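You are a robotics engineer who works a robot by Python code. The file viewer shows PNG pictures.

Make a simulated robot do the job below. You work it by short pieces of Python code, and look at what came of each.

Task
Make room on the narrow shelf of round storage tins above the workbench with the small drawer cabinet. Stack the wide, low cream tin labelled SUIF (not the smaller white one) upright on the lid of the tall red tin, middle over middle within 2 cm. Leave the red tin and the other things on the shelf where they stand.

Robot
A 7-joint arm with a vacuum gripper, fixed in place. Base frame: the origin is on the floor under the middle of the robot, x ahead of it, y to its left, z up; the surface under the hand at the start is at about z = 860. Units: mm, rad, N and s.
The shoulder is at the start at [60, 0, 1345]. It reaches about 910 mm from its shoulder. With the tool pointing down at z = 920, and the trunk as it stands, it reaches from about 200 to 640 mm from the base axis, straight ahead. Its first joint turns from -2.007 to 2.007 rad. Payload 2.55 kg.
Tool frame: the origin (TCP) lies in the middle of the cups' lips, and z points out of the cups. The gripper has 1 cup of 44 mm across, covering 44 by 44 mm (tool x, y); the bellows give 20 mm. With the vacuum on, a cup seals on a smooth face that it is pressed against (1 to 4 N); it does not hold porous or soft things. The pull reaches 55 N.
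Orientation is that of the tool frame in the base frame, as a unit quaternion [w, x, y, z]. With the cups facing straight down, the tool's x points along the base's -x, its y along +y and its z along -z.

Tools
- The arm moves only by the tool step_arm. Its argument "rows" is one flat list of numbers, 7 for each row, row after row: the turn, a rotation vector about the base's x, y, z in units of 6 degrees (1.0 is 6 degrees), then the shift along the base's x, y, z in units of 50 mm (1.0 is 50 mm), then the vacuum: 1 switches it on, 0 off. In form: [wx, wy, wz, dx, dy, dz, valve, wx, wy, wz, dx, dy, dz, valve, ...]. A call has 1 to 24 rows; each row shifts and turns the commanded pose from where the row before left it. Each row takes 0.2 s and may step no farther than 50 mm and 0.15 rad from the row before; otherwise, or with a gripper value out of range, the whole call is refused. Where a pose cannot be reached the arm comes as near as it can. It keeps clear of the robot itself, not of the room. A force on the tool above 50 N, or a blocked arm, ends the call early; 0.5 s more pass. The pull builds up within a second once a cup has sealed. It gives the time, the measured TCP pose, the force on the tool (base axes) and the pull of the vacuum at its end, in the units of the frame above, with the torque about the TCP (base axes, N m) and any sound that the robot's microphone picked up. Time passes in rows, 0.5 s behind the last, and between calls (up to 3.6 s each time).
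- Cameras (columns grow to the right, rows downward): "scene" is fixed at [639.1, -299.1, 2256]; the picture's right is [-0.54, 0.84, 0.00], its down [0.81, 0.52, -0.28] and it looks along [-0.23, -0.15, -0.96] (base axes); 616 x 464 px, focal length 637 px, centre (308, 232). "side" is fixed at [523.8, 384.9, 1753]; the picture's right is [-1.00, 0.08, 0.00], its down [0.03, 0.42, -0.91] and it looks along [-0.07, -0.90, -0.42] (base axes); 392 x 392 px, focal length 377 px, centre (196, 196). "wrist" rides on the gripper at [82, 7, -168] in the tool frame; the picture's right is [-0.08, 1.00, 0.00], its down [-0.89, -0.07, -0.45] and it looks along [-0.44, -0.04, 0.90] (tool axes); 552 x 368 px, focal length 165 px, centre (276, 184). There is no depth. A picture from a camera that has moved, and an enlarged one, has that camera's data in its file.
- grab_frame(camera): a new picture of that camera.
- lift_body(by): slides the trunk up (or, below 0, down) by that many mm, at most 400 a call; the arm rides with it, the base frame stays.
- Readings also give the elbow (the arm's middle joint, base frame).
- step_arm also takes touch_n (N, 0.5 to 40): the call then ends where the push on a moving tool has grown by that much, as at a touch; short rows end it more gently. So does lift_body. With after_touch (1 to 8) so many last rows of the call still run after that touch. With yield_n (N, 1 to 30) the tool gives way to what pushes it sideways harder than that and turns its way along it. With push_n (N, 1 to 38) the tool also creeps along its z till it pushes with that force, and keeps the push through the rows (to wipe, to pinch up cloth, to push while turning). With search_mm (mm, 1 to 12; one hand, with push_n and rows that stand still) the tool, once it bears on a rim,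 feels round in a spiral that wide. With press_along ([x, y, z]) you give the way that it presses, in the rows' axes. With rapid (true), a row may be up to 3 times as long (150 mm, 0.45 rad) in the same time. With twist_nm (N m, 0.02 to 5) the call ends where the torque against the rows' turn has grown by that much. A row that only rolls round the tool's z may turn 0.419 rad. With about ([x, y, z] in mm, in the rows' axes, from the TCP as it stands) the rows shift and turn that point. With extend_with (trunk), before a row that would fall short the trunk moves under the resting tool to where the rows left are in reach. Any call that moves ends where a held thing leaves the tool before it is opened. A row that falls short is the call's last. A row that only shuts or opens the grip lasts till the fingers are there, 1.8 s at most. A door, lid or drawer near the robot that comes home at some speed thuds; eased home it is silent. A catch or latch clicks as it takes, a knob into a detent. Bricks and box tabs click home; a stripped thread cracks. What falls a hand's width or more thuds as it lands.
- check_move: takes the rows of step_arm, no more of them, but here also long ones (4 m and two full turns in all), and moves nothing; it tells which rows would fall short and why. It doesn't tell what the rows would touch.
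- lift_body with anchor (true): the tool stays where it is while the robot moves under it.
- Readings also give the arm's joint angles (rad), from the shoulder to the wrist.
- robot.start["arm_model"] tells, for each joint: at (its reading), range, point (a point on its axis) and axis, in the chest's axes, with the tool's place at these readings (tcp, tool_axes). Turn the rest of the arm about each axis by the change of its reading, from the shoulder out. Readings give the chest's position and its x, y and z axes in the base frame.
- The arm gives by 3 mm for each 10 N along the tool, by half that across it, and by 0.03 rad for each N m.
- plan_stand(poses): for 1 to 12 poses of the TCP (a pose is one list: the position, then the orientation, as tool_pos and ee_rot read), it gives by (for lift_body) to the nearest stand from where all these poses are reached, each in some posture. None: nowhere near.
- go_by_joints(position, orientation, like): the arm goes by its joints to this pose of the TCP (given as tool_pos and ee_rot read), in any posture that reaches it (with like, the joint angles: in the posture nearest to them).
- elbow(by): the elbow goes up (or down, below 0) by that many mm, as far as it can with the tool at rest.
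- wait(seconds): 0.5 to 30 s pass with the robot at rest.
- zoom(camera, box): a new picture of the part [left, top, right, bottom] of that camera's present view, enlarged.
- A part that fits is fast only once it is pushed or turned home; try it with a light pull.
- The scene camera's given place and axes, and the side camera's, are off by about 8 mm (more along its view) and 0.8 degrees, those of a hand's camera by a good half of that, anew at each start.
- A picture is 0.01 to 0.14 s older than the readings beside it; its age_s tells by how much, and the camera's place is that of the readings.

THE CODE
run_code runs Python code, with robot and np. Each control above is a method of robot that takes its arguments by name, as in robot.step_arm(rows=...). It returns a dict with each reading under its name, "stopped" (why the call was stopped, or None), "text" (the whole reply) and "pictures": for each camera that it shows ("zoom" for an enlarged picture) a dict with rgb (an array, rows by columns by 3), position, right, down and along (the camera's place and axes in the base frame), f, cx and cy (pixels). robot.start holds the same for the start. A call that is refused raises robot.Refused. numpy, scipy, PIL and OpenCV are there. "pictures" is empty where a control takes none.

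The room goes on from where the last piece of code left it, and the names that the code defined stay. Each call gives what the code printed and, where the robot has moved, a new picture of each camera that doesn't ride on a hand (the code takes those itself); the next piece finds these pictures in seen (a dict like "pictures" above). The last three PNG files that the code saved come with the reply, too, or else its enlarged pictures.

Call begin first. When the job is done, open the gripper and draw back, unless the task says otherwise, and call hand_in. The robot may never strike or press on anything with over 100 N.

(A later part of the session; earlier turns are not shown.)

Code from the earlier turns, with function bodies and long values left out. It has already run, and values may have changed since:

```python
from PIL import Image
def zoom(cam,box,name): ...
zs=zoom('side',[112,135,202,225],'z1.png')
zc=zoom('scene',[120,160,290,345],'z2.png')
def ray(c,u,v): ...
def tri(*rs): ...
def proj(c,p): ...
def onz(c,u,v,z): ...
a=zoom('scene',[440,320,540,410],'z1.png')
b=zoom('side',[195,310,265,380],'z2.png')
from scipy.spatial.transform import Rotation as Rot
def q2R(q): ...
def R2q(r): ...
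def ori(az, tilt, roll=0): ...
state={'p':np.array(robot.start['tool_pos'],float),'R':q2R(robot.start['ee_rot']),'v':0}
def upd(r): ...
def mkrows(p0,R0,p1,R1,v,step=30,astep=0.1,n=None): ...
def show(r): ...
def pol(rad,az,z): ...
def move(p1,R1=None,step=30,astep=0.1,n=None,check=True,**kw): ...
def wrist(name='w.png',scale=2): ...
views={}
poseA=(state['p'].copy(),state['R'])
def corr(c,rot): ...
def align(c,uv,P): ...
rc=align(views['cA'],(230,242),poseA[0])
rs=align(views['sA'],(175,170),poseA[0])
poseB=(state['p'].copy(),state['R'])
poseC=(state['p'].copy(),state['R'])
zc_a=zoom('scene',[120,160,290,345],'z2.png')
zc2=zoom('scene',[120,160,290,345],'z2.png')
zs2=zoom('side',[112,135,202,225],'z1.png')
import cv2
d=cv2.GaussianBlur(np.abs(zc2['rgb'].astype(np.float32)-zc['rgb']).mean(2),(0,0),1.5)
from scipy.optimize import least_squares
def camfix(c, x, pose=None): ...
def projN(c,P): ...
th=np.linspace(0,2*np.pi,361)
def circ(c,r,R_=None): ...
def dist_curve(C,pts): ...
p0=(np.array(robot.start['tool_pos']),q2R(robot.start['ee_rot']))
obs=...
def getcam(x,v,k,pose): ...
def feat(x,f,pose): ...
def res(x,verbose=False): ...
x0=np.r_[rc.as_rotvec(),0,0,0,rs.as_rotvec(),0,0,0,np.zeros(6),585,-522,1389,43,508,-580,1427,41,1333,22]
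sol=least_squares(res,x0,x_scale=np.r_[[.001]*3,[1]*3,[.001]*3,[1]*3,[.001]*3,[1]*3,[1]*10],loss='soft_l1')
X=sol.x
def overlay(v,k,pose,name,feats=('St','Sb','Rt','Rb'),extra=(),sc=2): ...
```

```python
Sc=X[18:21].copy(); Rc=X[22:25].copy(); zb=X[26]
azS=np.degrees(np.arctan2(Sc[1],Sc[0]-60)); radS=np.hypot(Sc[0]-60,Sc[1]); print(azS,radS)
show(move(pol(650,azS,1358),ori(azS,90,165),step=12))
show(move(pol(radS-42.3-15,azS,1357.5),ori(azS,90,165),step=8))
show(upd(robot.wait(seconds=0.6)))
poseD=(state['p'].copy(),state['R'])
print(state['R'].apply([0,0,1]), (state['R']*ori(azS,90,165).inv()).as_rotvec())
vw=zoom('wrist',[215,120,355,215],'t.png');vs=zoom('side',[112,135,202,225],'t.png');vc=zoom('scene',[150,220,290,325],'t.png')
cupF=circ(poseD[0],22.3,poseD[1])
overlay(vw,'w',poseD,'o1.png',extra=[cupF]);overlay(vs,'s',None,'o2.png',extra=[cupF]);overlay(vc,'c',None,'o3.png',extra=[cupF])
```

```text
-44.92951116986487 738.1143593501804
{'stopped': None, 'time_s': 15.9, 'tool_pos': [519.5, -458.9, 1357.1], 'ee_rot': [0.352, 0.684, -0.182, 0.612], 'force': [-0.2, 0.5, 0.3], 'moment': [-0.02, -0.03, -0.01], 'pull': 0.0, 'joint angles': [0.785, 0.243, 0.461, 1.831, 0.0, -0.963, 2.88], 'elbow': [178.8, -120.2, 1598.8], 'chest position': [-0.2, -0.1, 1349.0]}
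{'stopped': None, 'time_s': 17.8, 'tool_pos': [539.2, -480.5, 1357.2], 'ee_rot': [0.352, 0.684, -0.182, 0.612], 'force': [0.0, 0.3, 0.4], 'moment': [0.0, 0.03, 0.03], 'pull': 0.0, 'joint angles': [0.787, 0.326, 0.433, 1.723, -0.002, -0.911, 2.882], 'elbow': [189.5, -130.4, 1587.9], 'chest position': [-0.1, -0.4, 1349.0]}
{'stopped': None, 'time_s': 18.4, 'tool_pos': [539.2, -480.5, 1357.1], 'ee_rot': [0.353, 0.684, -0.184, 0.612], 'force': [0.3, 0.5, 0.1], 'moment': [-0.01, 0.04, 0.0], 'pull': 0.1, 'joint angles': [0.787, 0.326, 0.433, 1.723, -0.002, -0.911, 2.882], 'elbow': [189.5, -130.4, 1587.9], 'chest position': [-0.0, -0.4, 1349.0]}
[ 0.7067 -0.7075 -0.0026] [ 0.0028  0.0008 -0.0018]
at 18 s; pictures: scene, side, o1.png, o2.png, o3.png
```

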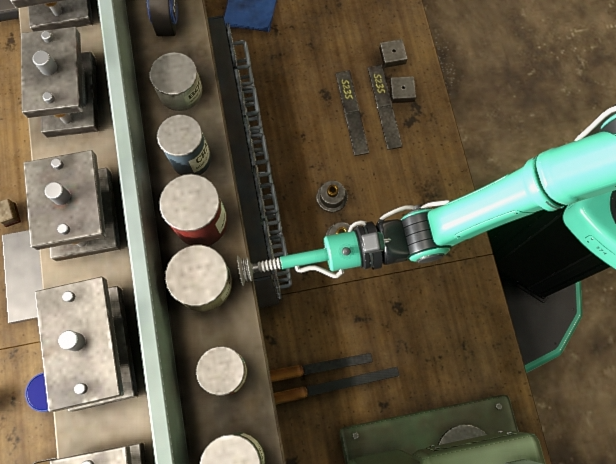

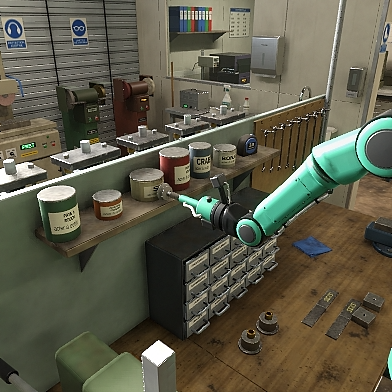

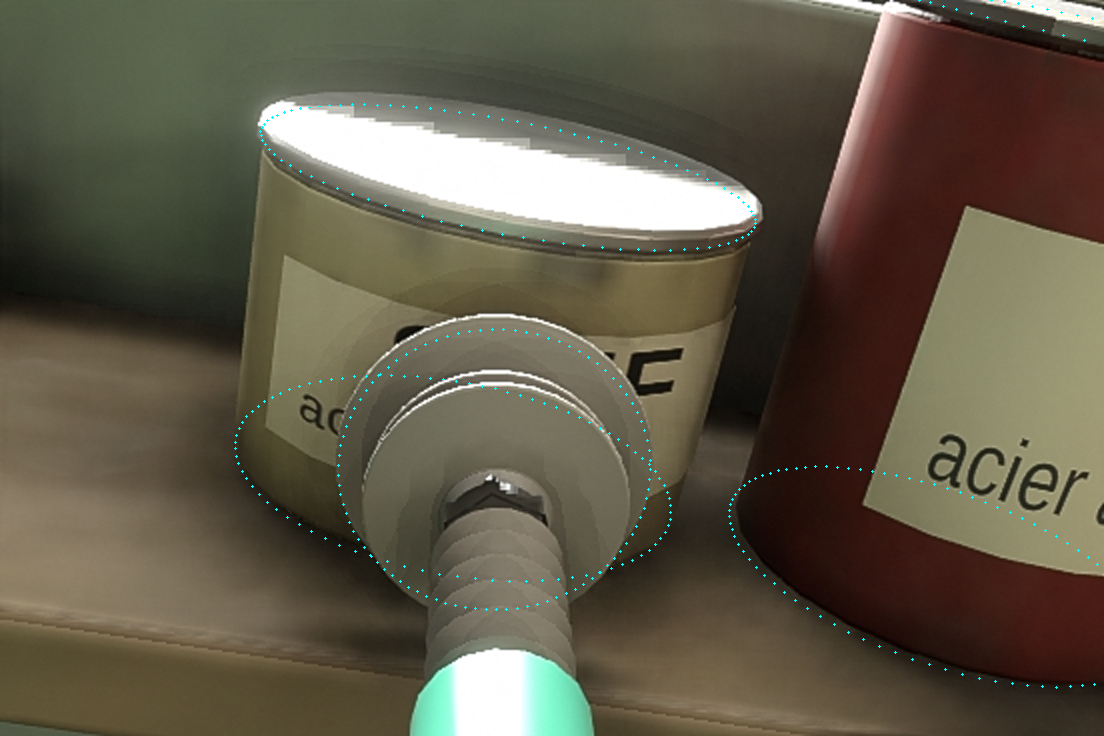

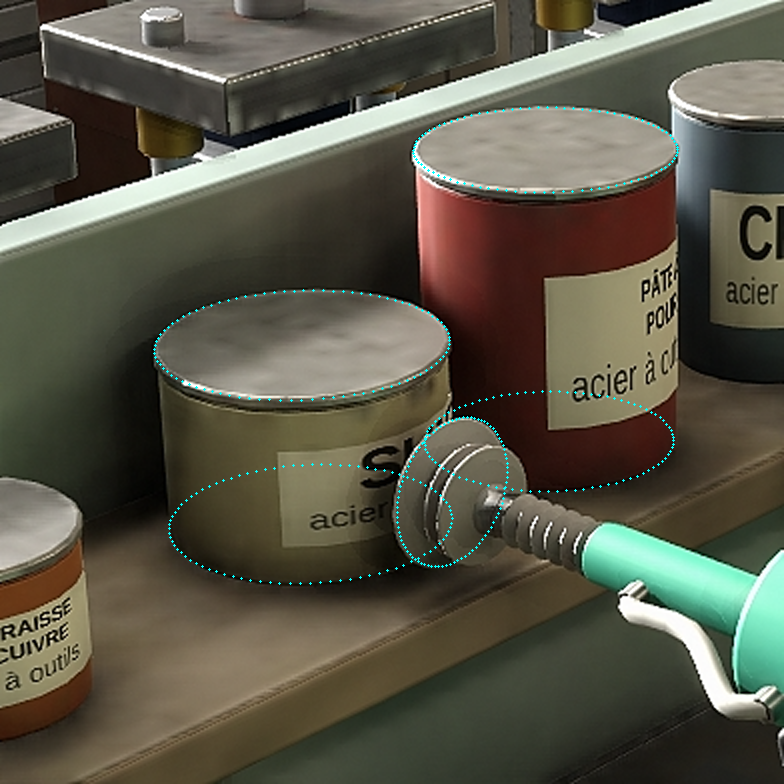

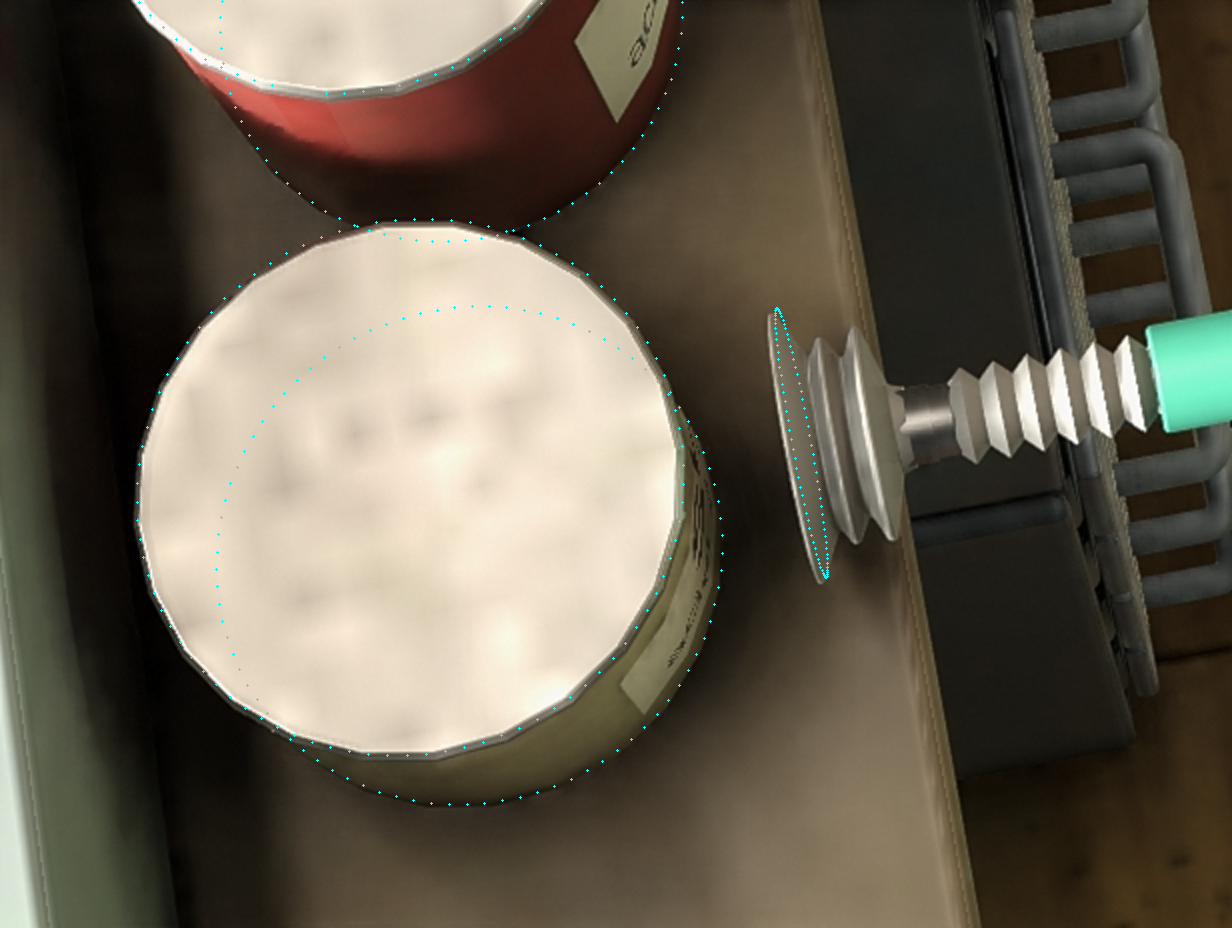

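```python
dS=np.array([np.cos(np.radians(azS)),np.sin(np.radians(azS)),0]); tS=np.array([-dS[1],dS[0],0])
def rel(d,n=1,rv=(0,0,0),hold=0,**kw):
    row=[float(x) for x in list(np.array(rv)/n/np.radians(6))+list(np.array(d)/n/50)]+[state['v']]
    return upd(robot.step_arm(rows=row*n+[0,0,0,0,0,0,state['v']]*hold,**kw))
def brief(r):
    p=np.array(r['tool_pos']); f=np.array(r['force'])
    print('t',r['time_s'],'p',p,'gap',round((Sc-p)@dS-42.3,1),'lat',round((p-Sc)@tS,1),'F along',round(f@dS,2),'F',f,'M',r['moment'],'pull',r['pull'],r['stopped'])
brief(rel(dS*9+tS*1.3+[0,0,0.5],n=3,hold=2))
state['v']=1
for i in range(8):
    r=rel(dS*2,n=1,hold=3); brief(r)
    if r['pull']>5 or np.array(r['force'])@dS<-4: break
print(r['text'])
vs=zoom('side',[112,135,202,225],'t.png');vc=zoom('scene',[150,220,290,325],'t.png')
overlay(vs,'s',None,'o2.png');overlay(vc,'c',None,'o3.png')
```

```text
t 19.5 p [ 548.6 -485.5 1357.7] gap 7.0 lat 1.3 F along 0.35 F [ 0.6  0.1 -0.4] M [-0.03, 0.02, 0.03] pull 0.0 None
t 20.3 p [ 549.2 -489.3 1360.2] gap 3.9 lat -0.9 F along 0.0 F [ 0.3  0.3 -0.1] M [0.04, 0.01, -0.02] pull 0.0 None
t 22.1 p [ 550.6 -488.3 1359.1] gap 3.6 lat 0.8 F along -1.06 F [-1.4  0.1  1.2] M [-0.02, 0.04, -0.04] pull 55.4 None
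time_s: 22.1
tool_pos: [550.6, -488.3, 1359.1]
ee_rot: [0.355, 0.681, -0.183, 0.614]
force: [-1.4, 0.1, 1.2]
mean force: [-0.19, 0.05, 0.11]
moment: [-0.02, 0.04, -0.04]
pull: 55.4
joint angles: [0.782, 0.396, 0.414, 1.639, 0.005, -0.876, 2.876]
elbow: [202.5, -142.6, 1577.8]
joints allow a turn about the tool's z of: [0.0, -5.76]
trunk travel left (down, up): [-901.0, 89.0]
chest position: [-6.4, 6.5, 1348.2]
chest axes: [[1.0, 0.0001, 0.0046], [0.0, 1.0, -0.0049], [-0.0046, 0.0049, 1.0]]
at 22 s; pictures: scene, side, t.png, o2.png, o3.png
```

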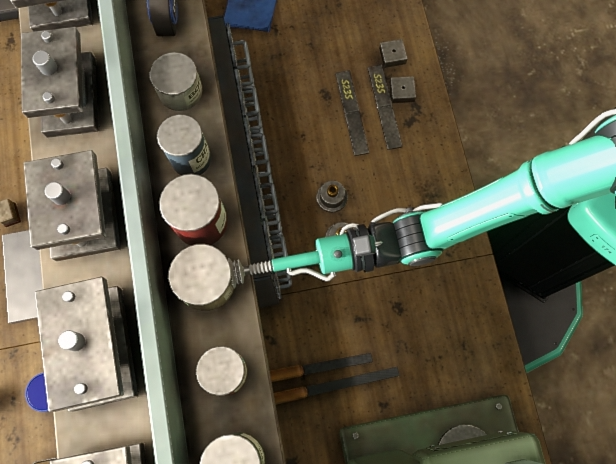

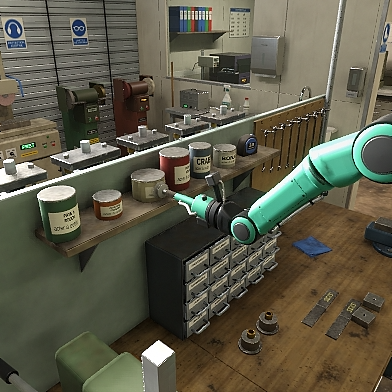

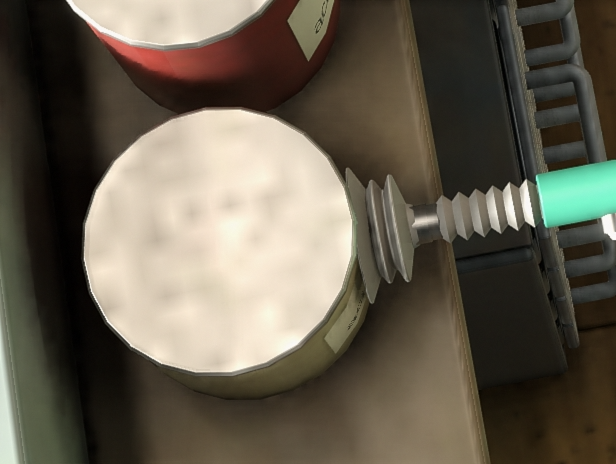

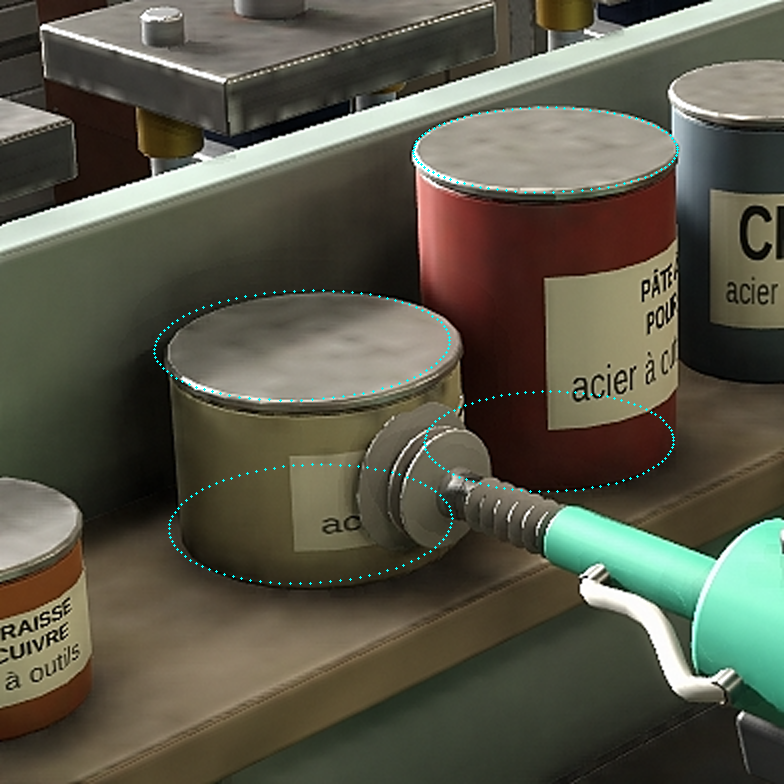

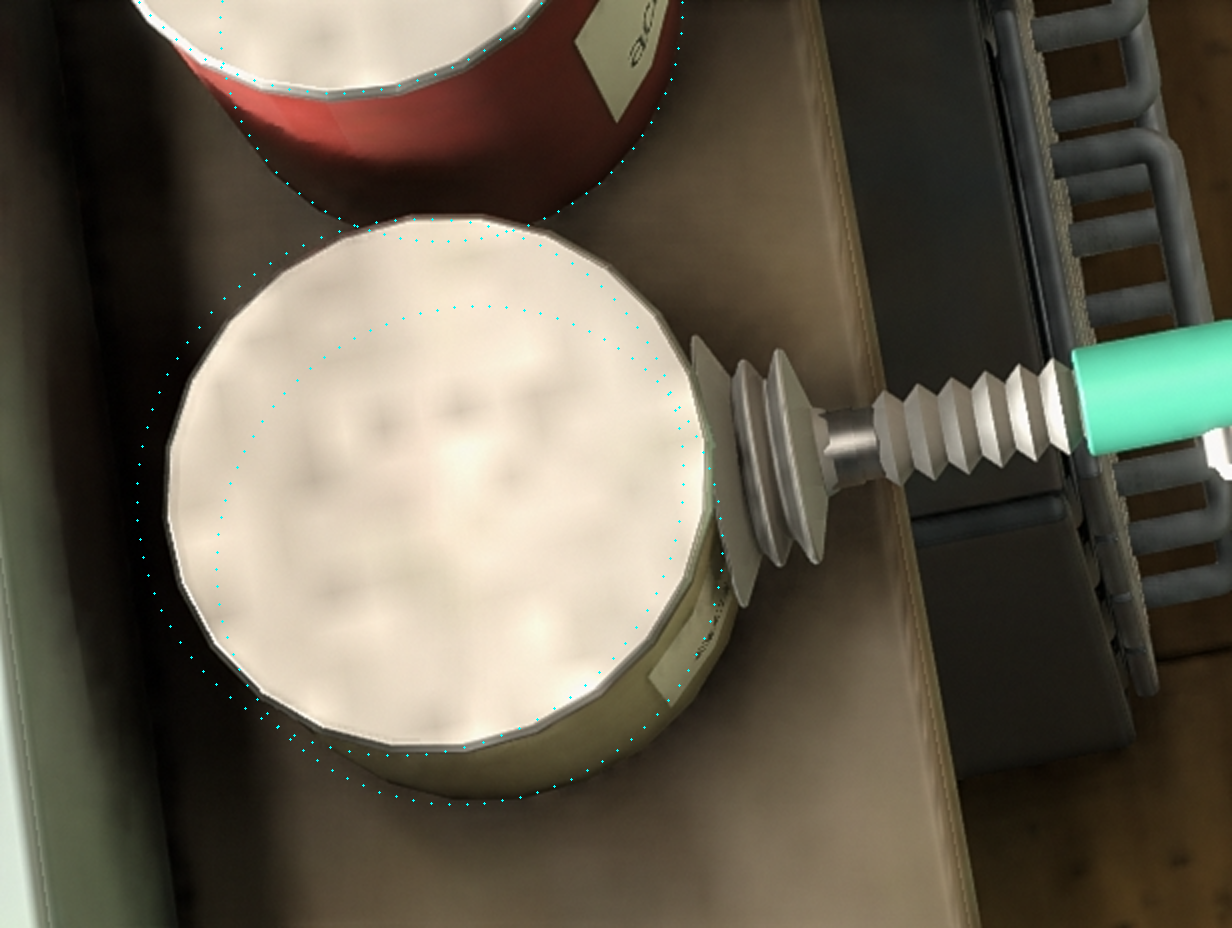

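```python
brief(upd(robot.wait(seconds=1)))
poseG=(state['p'].copy(),state['R'])
vwG=zoom('wrist',[215,120,355,215],'wG.png')
r=rel(tS*4+[0,0,20],n=6,hold=4); brief(r)
r=upd(robot.wait(seconds=1)); brief(r); show(r)
vw=zoom('wrist',[215,120,355,215],'z1.png');vs=zoom('side',[112,135,202,225],'z2.png')
```

```text
t 23.1 p [ 550.7 -488.4 1359.1] gap 3.5 lat 0.8 F along 0.07 F [0.2 0.1 2.7] M [0.05, 0.0, -0.07] pull 54.7 None
t 25.1 p [ 554.  -485.1 1378.2] gap 3.5 lat 5.4 F along 0.21 F [ 0.4  0.1 -4.3] M [0.1, 0.02, 0.01] pull 54.8 None
t 26.1 p [ 554.  -485.1 1378.2] gap 3.5 lat 5.4 F along -0.21 F [-0.2  0.1 -3.1] M [0.12, 0.03, 0.02] pull 55.5 None
{'stopped': None, 'time_s': 26.1, 'tool_pos': [554.0, -485.1, 1378.2], 'ee_rot': [0.354, 0.682, -0.184, 0.613], 'force': [-0.2, 0.1, -3.1], 'moment': [0.12, 0.03, 0.02], 'pull': 55.5, 'joint angles': [0.773, 0.363, 0.394, 1.646, 0.019, -0.827, 2.869], 'elbow': [195.1, -131.7, 1585.0], 'chest position': [-5.7, 6.1, 1348.3]}
at 26 s; pictures: scene, side, wG.png, z1.png, z2.png
```

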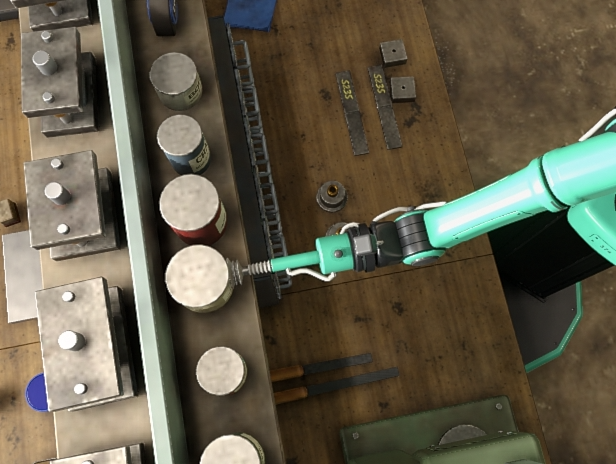

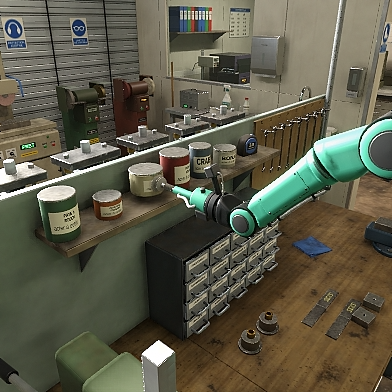

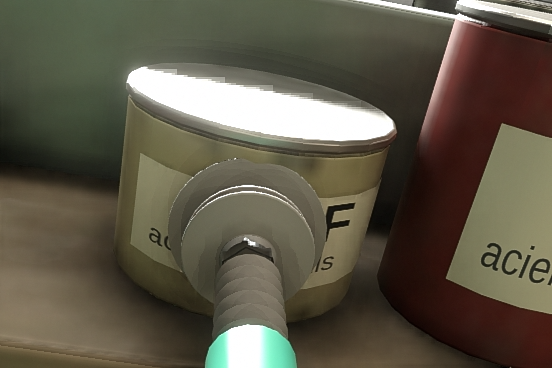

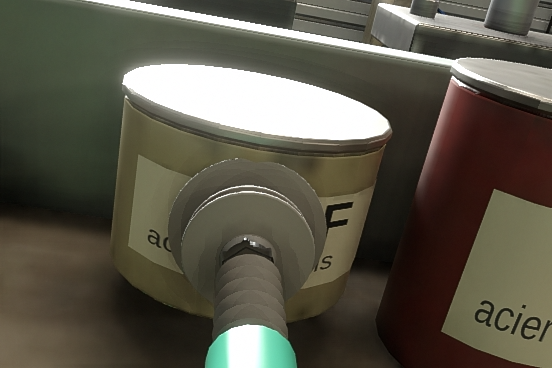

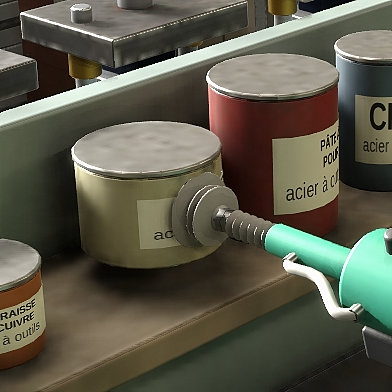

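```python
azR=np.degrees(np.arctan2(Rc[1],Rc[0]-60)); radR=np.hypot(Rc[0]-60,Rc[1]); print(azR,radR)
hb=poseG[0][2]-zb; print(hb)
zH=Rc[2]+hb+22
pA=np.array([*state['p'][:2],zH]); pB=pol(radR-42.3,azR,zH); RB=Rot.from_euler('z',azR-azS,degrees=True)*state['R']
rows1=mkrows(state['p'],state['R'],pA,state['R'],1,step=10); rows2=mkrows(pA,state['R'],pB,RB,1,step=9)
print(robot.check_move(rows=rows1+rows2)['text'])
r=upd(robot.step_arm(rows=rows1+[0,0,0,0,0,0,1]*3)); show(r)
vw=zoom('wrist',[215,120,375,245],'z1.png');vs=zoom('side',[112,110,212,210],'z2.png')
```

```text
-52.21006771444416 733.3026305229093
29.374820274377726
every row is in reach
{'stopped': None, 'time_s': 29.8, 'tool_pos': [553.7, -488.3, 1478.2], 'ee_rot': [0.354, 0.682, -0.184, 0.612], 'force': [0.8, -0.2, -3.9], 'moment': [0.11, 0.04, -0.01], 'pull': 54.5, 'joint angles': [0.773, 0.239, 0.291, 1.62, 0.024, -0.576, 2.862], 'elbow': [167.1, -102.2, 1619.6], 'chest position': [-6.1, 6.5, 1348.4]}
at 30 s; pictures: scene, side, z1.png, z2.png
```

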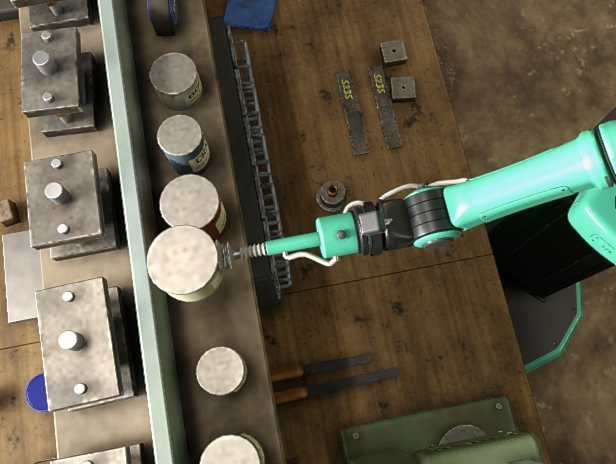

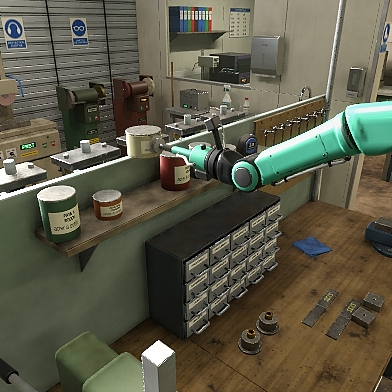

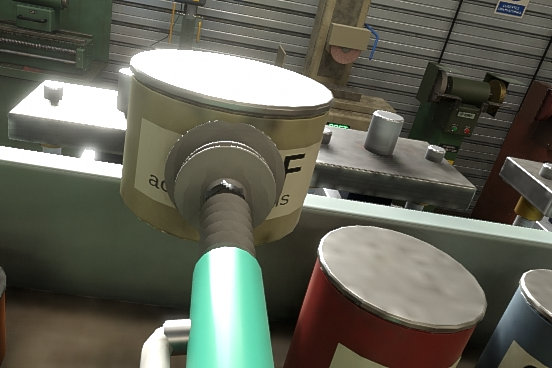

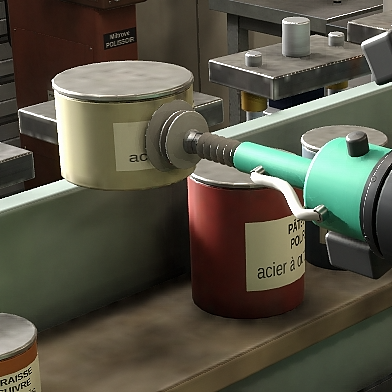

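```python
overlay(vw,'w',(state['p'],state['R']),'o0.png',feats=('Rt',))
rows2=mkrows(state['p'],state['R'],pB,RB,1,step=9)
r=upd(robot.step_arm(rows=rows2+[0,0,0,0,0,0,1]*3)); show(r)
r=upd(robot.wait(seconds=1)); show(r)
def held():
    d=state['R'].apply([0,0,1]); c=state['p']+d*42.3
    return c+[0,0,58-hb],c-[0,0,hb]
top,bot=held(); print(top,bot,Rc, state['R'].apply([0,0,1]))
vs=zoom('side',[135,110,215,195],'t.png');vc=zoom('scene',[120,140,260,255],'t.png')
ex=[circ(top,43),circ(bot,42.3)]
overlay(vs,'s',None,'o2.png',feats=('Rt','Rb'),extra=ex);overlay(vc,'c',None,'o3.png',feats=('Rb',),extra=ex[:1])
Image.open('o0.png').save('o1.png')
```

```text
{'stopped': None, 'time_s': 32.6, 'tool_pos': [484.3, -544.0, 1478.7], 'ee_rot': [0.39, 0.67, -0.226, 0.59], 'force': [-0.3, 0.8, -2.8], 'moment': [0.12, 0.0, 0.0], 'pull': 55.2, 'joint angles': [0.906, 0.222, 0.302, 1.634, 0.009, -0.581, 2.875], 'elbow': [151.0, -113.3, 1622.0], 'chest position': [-5.8, 6.0, 1348.4]}
{'stopped': None, 'time_s': 33.6, 'tool_pos': [484.2, -544.0, 1478.7], 'ee_rot': [0.391, 0.669, -0.226, 0.59], 'force': [0.3, 0.2, -3.3], 'moment': [0.14, 0.0, 0.03], 'pull': 54.4, 'joint angles': [0.906, 0.222, 0.302, 1.634, 0.009, -0.581, 2.875], 'elbow': [151.0, -113.3, 1622.0], 'chest position': [-5.9, 6.0, 1348.4]}
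[ 510.1266 -577.4229 1507.4244] [ 510.1266 -577.4229 1449.4244] [ 509.3445 -579.5017 1427.1496] [ 0.6129 -0.7901  0.0023]
at 34 s; pictures: scene, side, o2.png, o3.png, o1.png
```

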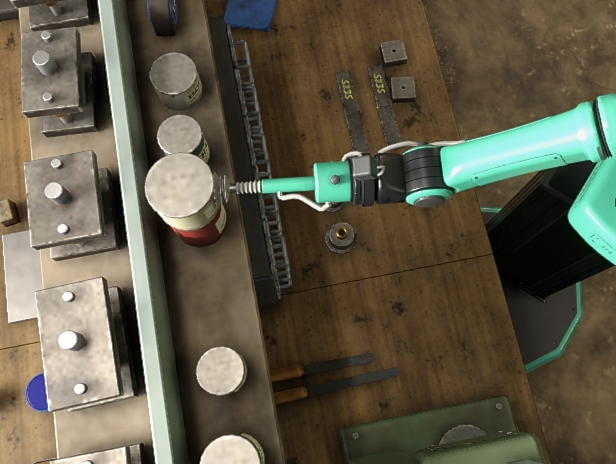

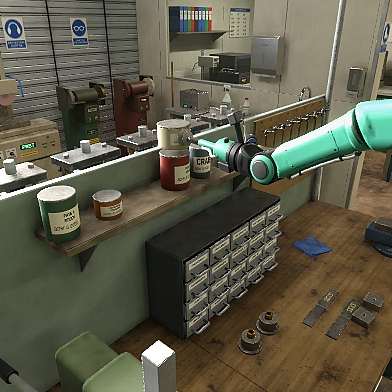

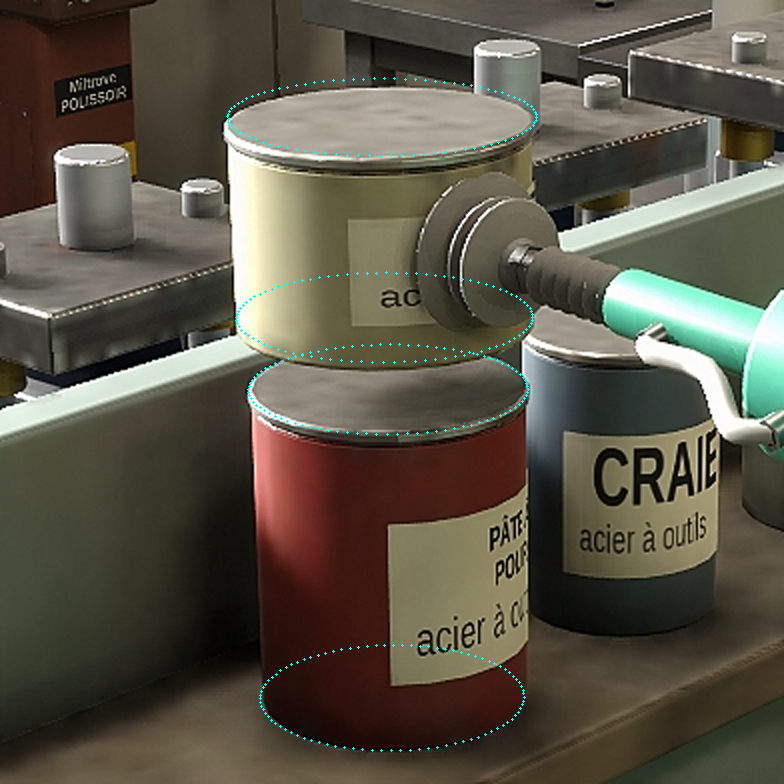

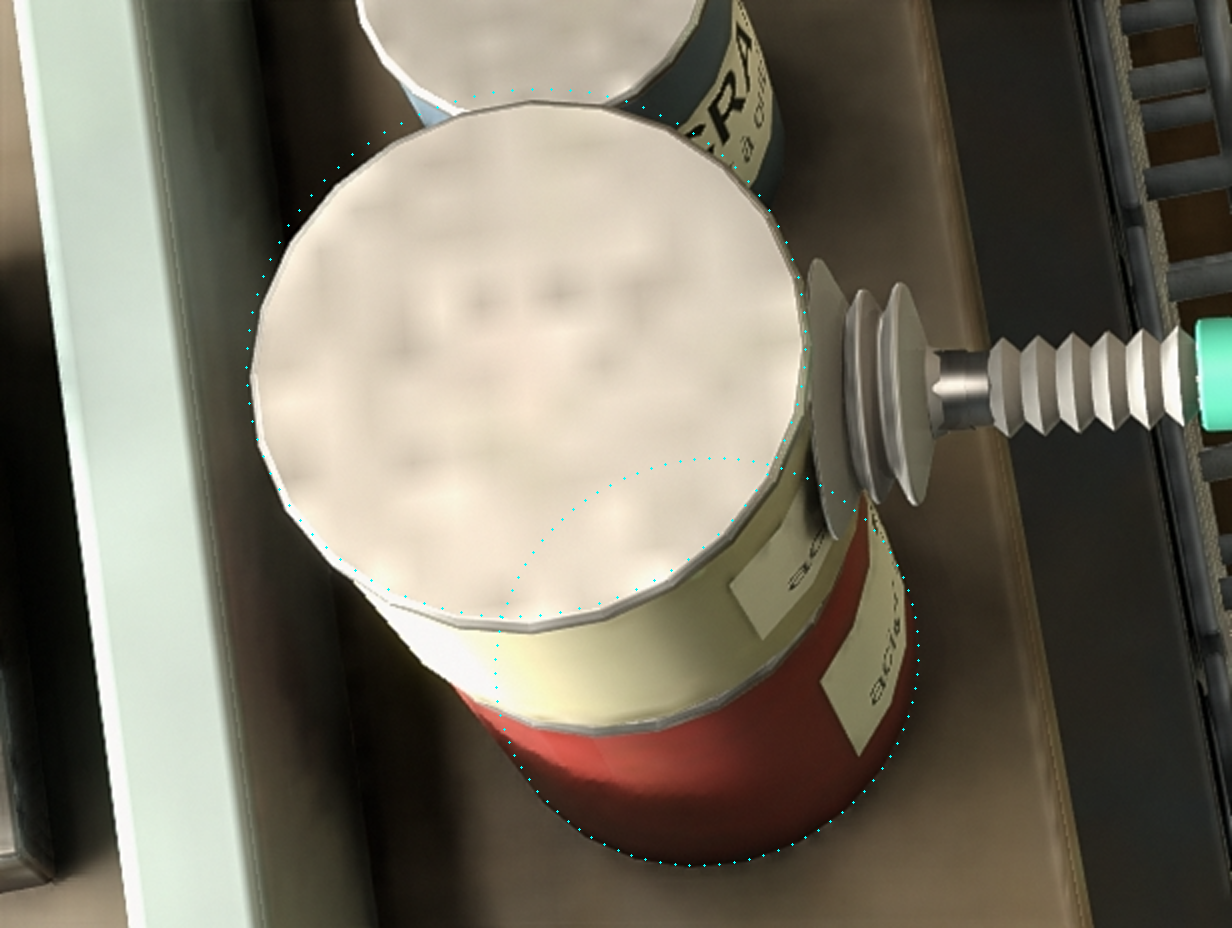

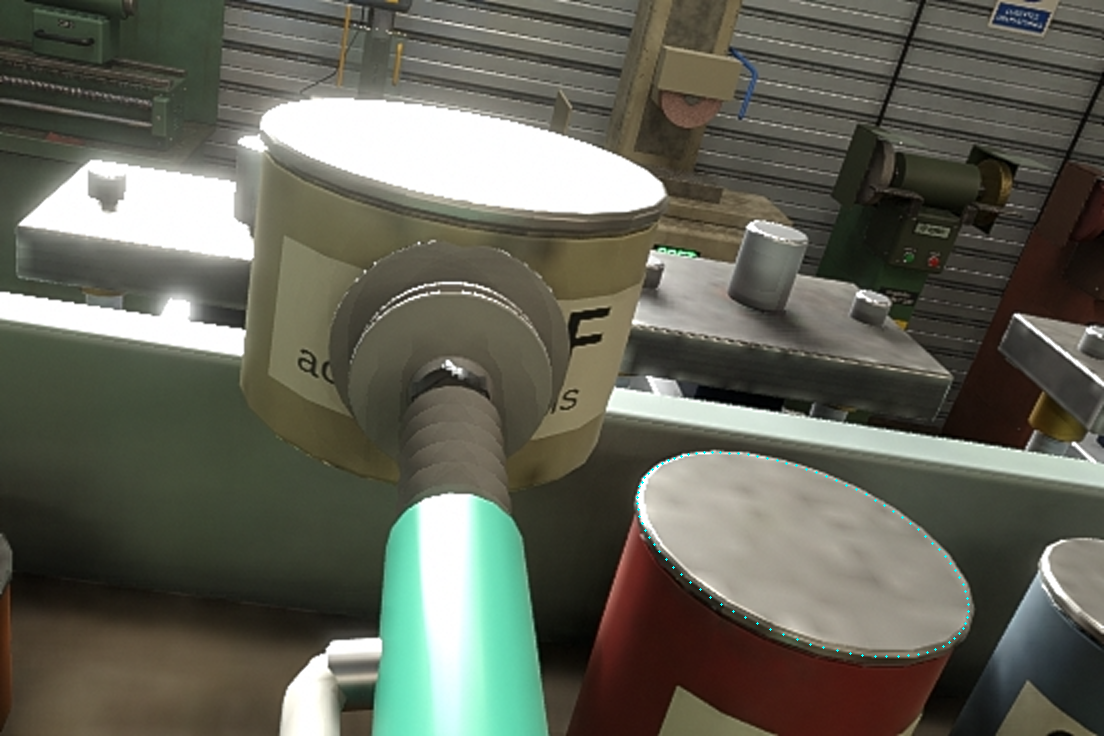

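```python
def b2(r):
    top,bot=held()
    print('t',r['time_s'],'bot-red',(bot-Rc).round(1),'F',r['force'],'mean',r.get('mean force'),'M',r['moment'],'pull',r['pull'],r['stopped'])
r=rel([-1.2,-2.4,-14],n=6,hold=4); b2(r)
for i in range(12):
    r=rel([0,0,-1.2],n=1,hold=4); b2(r)
    fz=(r.get('mean force') or r['force'])[2]
    if fz>-0.8: break
r=upd(robot.wait(seconds=1)); b2(r)
top,bot=held()
vs=zoom('side',[135,110,215,195],'z1.png');vc=zoom('scene',[120,140,260,255],'z2.png');vw=zoom('wrist',[205,120,365,275],'z3.png')
```

```text
t 35.7 bot-red [-0.3 -0.5  8.4] F [0.5, -0.2, -3.6] mean [0.37, 0.0, -3.5] M [0.11, -0.02, 0.02] pull 54.8 None
t 36.8 bot-red [ 0.3 -0.2  6.8] F [-0.6, 0.6, -3.2] mean [0.13, 0.07, -3.47] M [0.14, -0.01, -0.02] pull 55.0 None
t 37.9 bot-red [ 0.6 -1.5  6.5] F [0.4, 0.6, -3.7] mean [-0.07, 0.36, -3.52] M [0.12, -0.02, -0.01] pull 54.9 None
t 39.0 bot-red [-0.9 -1.1  4.5] F [-0.1, 0.2, -3.8] mean [0.12, 0.03, -3.27] M [0.11, -0.04, 0.0] pull 54.4 None
t 40.1 bot-red [-0.6 -1.2  4.2] F [0.3, -1.0, -1.3] mean [0.36, -0.13, -2.25] M [0.0, -0.12, 0.03] pull 55.3 None
t 41.2 bot-red [-0.1 -1.4  3.9] F [1.4, -0.1, 1.1] mean [0.78, 0.29, -0.26] M [-0.15, -0.2, 0.06] pull 55.3 None
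t 42.2 bot-red [-0.1 -1.3  3.6] F [1.2, 0.6, 1.1] mean [1.07, 0.13, 0.91] M [-0.17, -0.23, 0.06] pull 55.0 None
at 42 s; pictures: scene, side, z1.png, z2.png, z3.png
```

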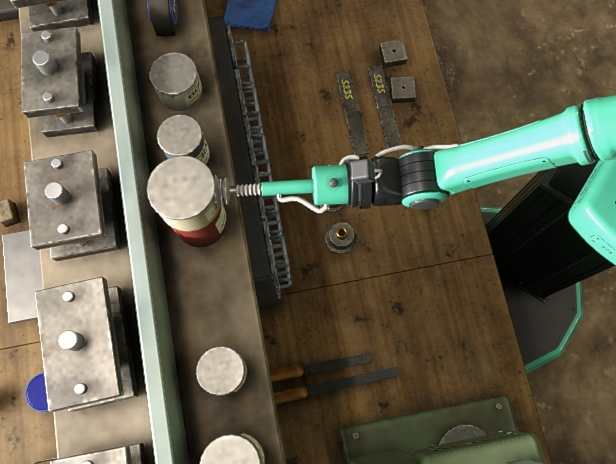

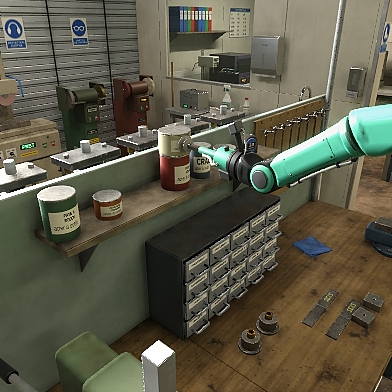

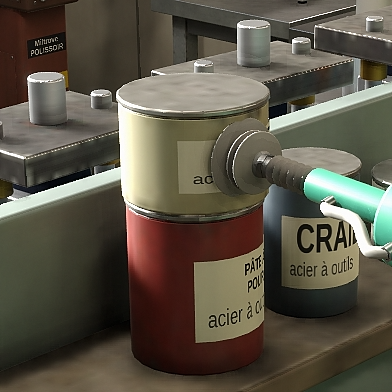

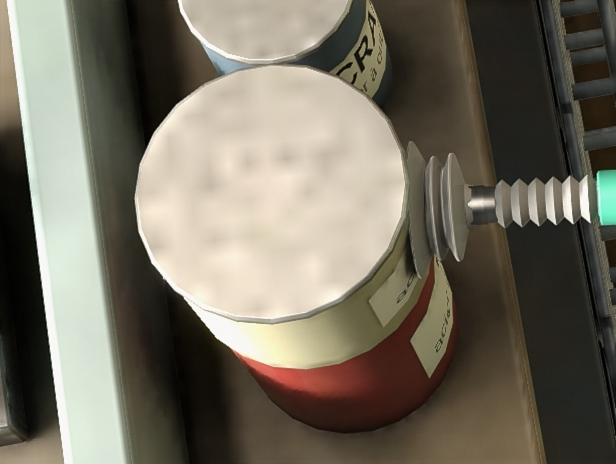

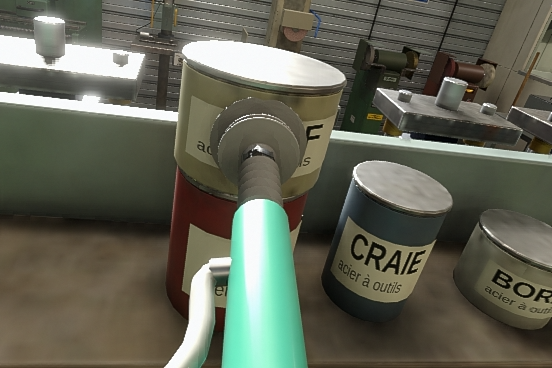

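```python
state['v']=0
r=rel([0,0,0],n=6); b2(r)
r=upd(robot.wait(seconds=1)); b2(r)
assert r['pull']<2
d=state['R'].apply([0,0,1]); d[2]=0
r=rel(-d*12,n=6,hold=2); b2(r)
r=rel(-d*100,n=8,hold=2); show(r)
r=upd(robot.wait(seconds=3))
vs=zoom('side',[135,110,215,195],'t.png');vc=zoom('scene',[120,140,260,255],'t.png');vw=zoom('wrist',[190,110,370,240],'t.png')
ex=[circ([Rc[0],Rc[1],Rc[2]+58.5],43)]
overlay(vs,'s',None,'o1.png',feats=('Rb',),extra=ex);overlay(vc,'c',None,'o2.png',feats=('Rb',),extra=ex);overlay(vw,'w',(state['p'],state['R']),'o3.png',feats=('Rb',),extra=ex)
```

```text
t 44.6 bot-red [-1.4 -1.4  2.5] F [0.5, 0.9, 0.4] mean [-0.17, 0.23, 0.18] M [0.03, -0.01, -0.05] pull 0.1 None
t 45.6 bot-red [-1.3 -1.7  2.2] F [-0.8, 0.6, 0.1] mean [0.25, 0.21, 0.07] M [0.02, 0.0, 0.0] pull 0.1 None
t 47.6 bot-red [-8.8  9.   2.1] F [0.5, 0.2, 0.8] mean [-0.45, -0.08, 0.01] M [0.01, 0.02, 0.0] pull 0.1 None
{'stopped': None, 'time_s': 50.0, 'tool_pos': [414.7, -457.0, 1459.2], 'ee_rot': [0.394, 0.667, -0.229, 0.59], 'force': [0.3, 1.0, 0.2], 'moment': [0.01, 0.0, -0.01], 'pull': 0.1, 'joint angles': [0.908, -0.141, 0.405, 2.072, 0.014, -0.77, 2.873], 'elbow': [92.4, -39.9, 1652.3], 'chest position': [-0.3, 0.4, 1353.4]}
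at 53 s; pictures: scene, side, o1.png, o2.png, o3.png
```

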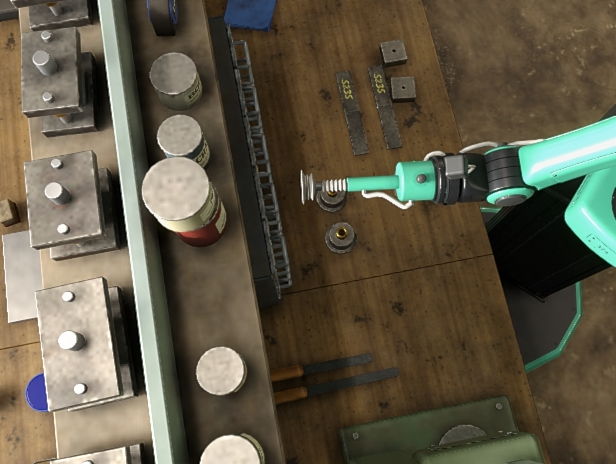

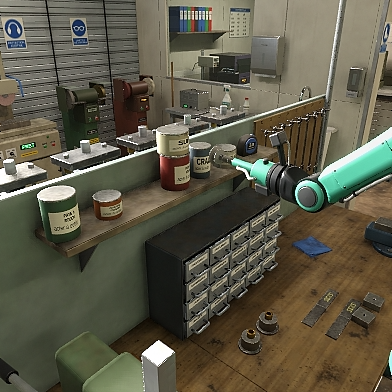

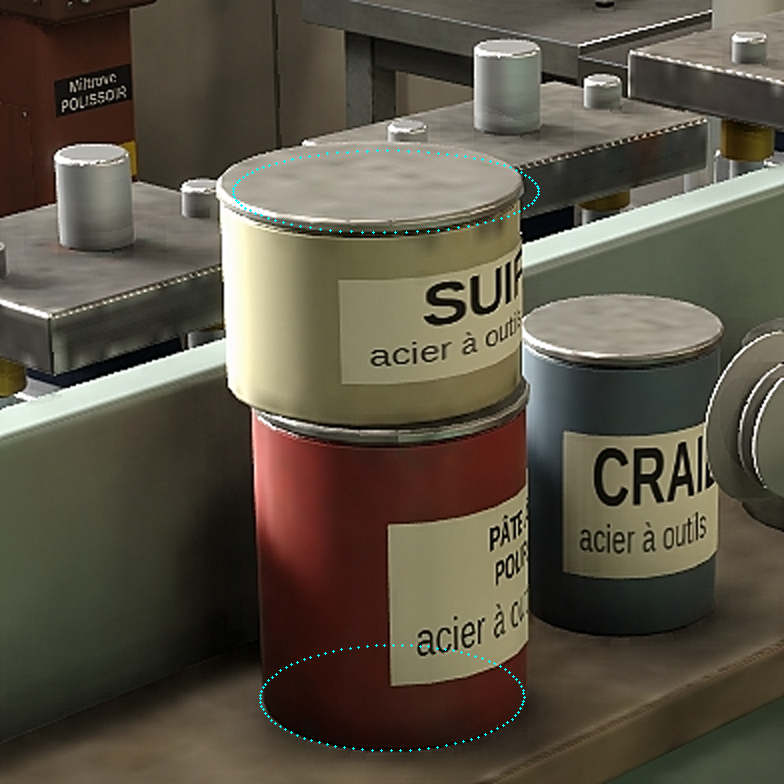

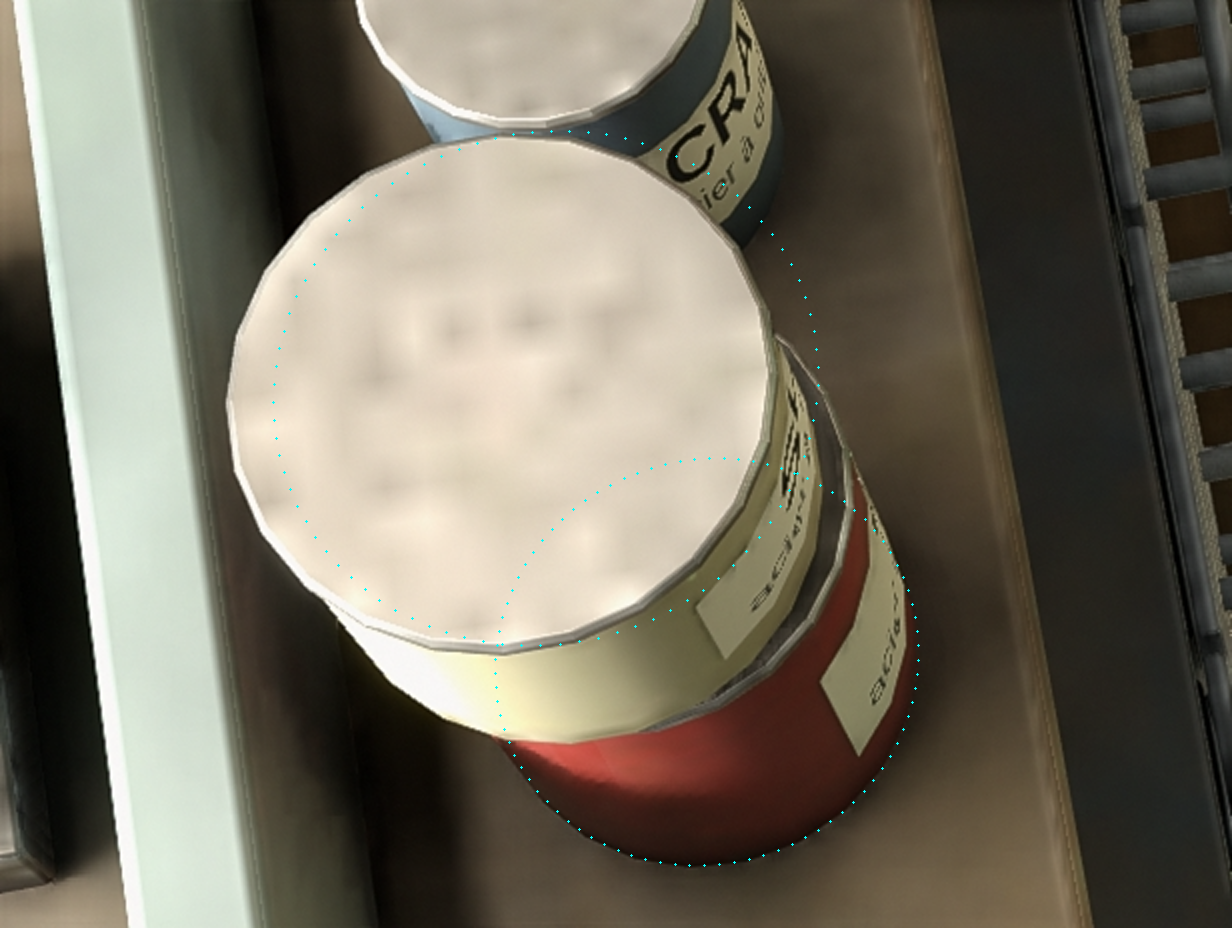

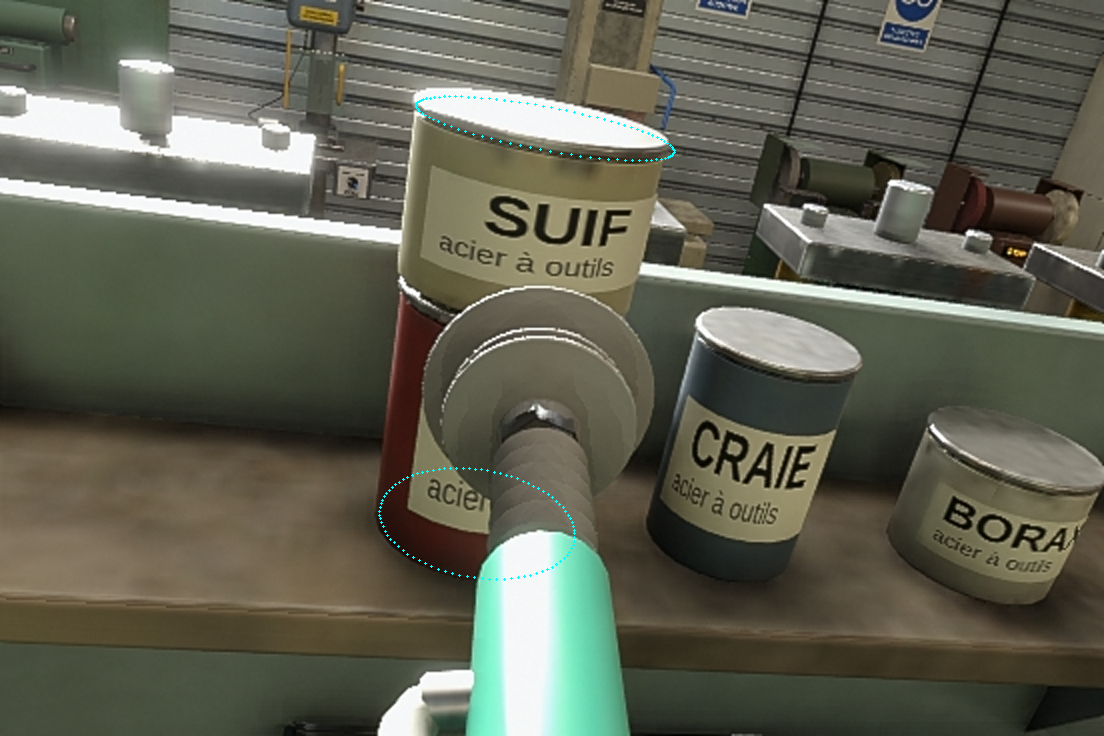

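```python
cs=getcam(X,vs,'s',None); cc=getcam(X,vc,'c',None)
P,e=tri(ray(cs,371/2,184/2),ray(cc,501/2,392/2)); print('top centre',P,e,'offset',(P-Rc).round(1),np.linalg.norm((P-Rc)[:2]))
show(upd(robot.wait(seconds=8)))
vc2=zoom('scene',[120,140,260,255],'z1.png')
dd=cv2.GaussianBlur(np.abs(vc2['rgb'].astype(np.float32)-vc['rgb']).mean(2),(0,0),1.5); print('change',dd.max())
now=robot.grab_frame(camera='scene')['pictures']['scene']['rgb']
d=cv2.GaussianBlur(np.abs(now.astype(np.float32)-robot.start['pictures']['scene']['rgb']).mean(2),(0,0),1)
Image.fromarray(np.clip(d*4,0,255).astype(np.uint8)).save('z2.png')
```

```text
top centre [ 513.8962 -584.5703 1485.7911] [np.float64(0.4657213027716189), np.float64(0.46572130277174445)] offset [ 4.6 -5.1 58.6] 6.812325141507993
{'stopped': None, 'time_s': 61.0, 'tool_pos': [414.6, -456.6, 1459.0], 'ee_rot': [0.393, 0.667, -0.229, 0.59], 'force': [0.7, 0.1, -0.2], 'moment': [0.0, -0.02, -0.03], 'pull': 0.1, 'joint angles': [0.908, -0.141, 0.405, 2.072, 0.016, -0.77, 2.871], 'elbow': [92.4, -39.9, 1652.3], 'chest position': [-0.3, 0.5, 1353.4]}
change 1.3784511
at 61 s; pictures: scene, side, z1.png, z2.png
```

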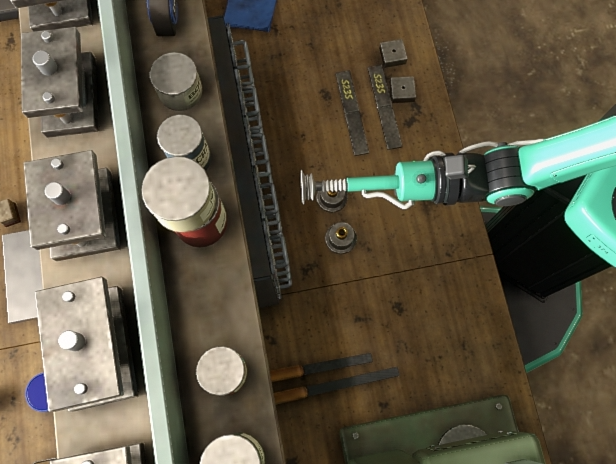

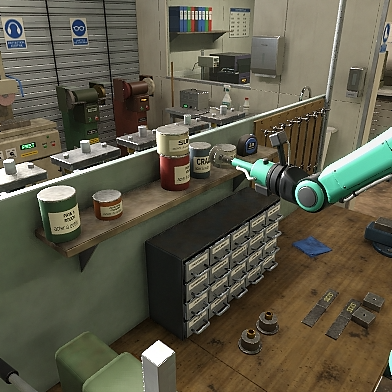

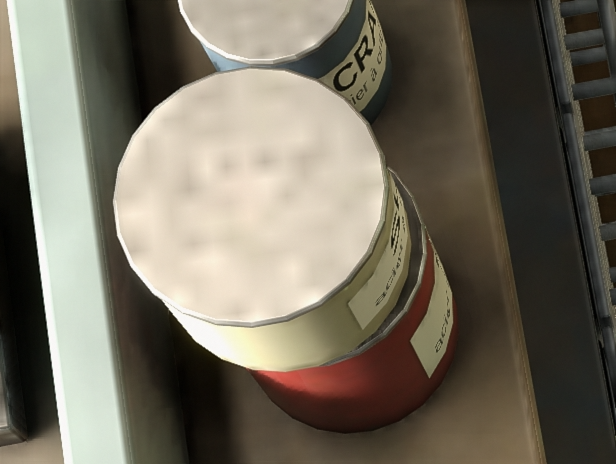

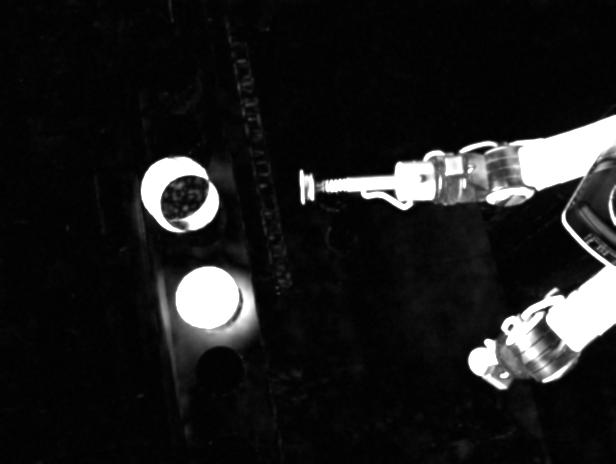

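Request:
hand_in()

```text
Handed in.
```

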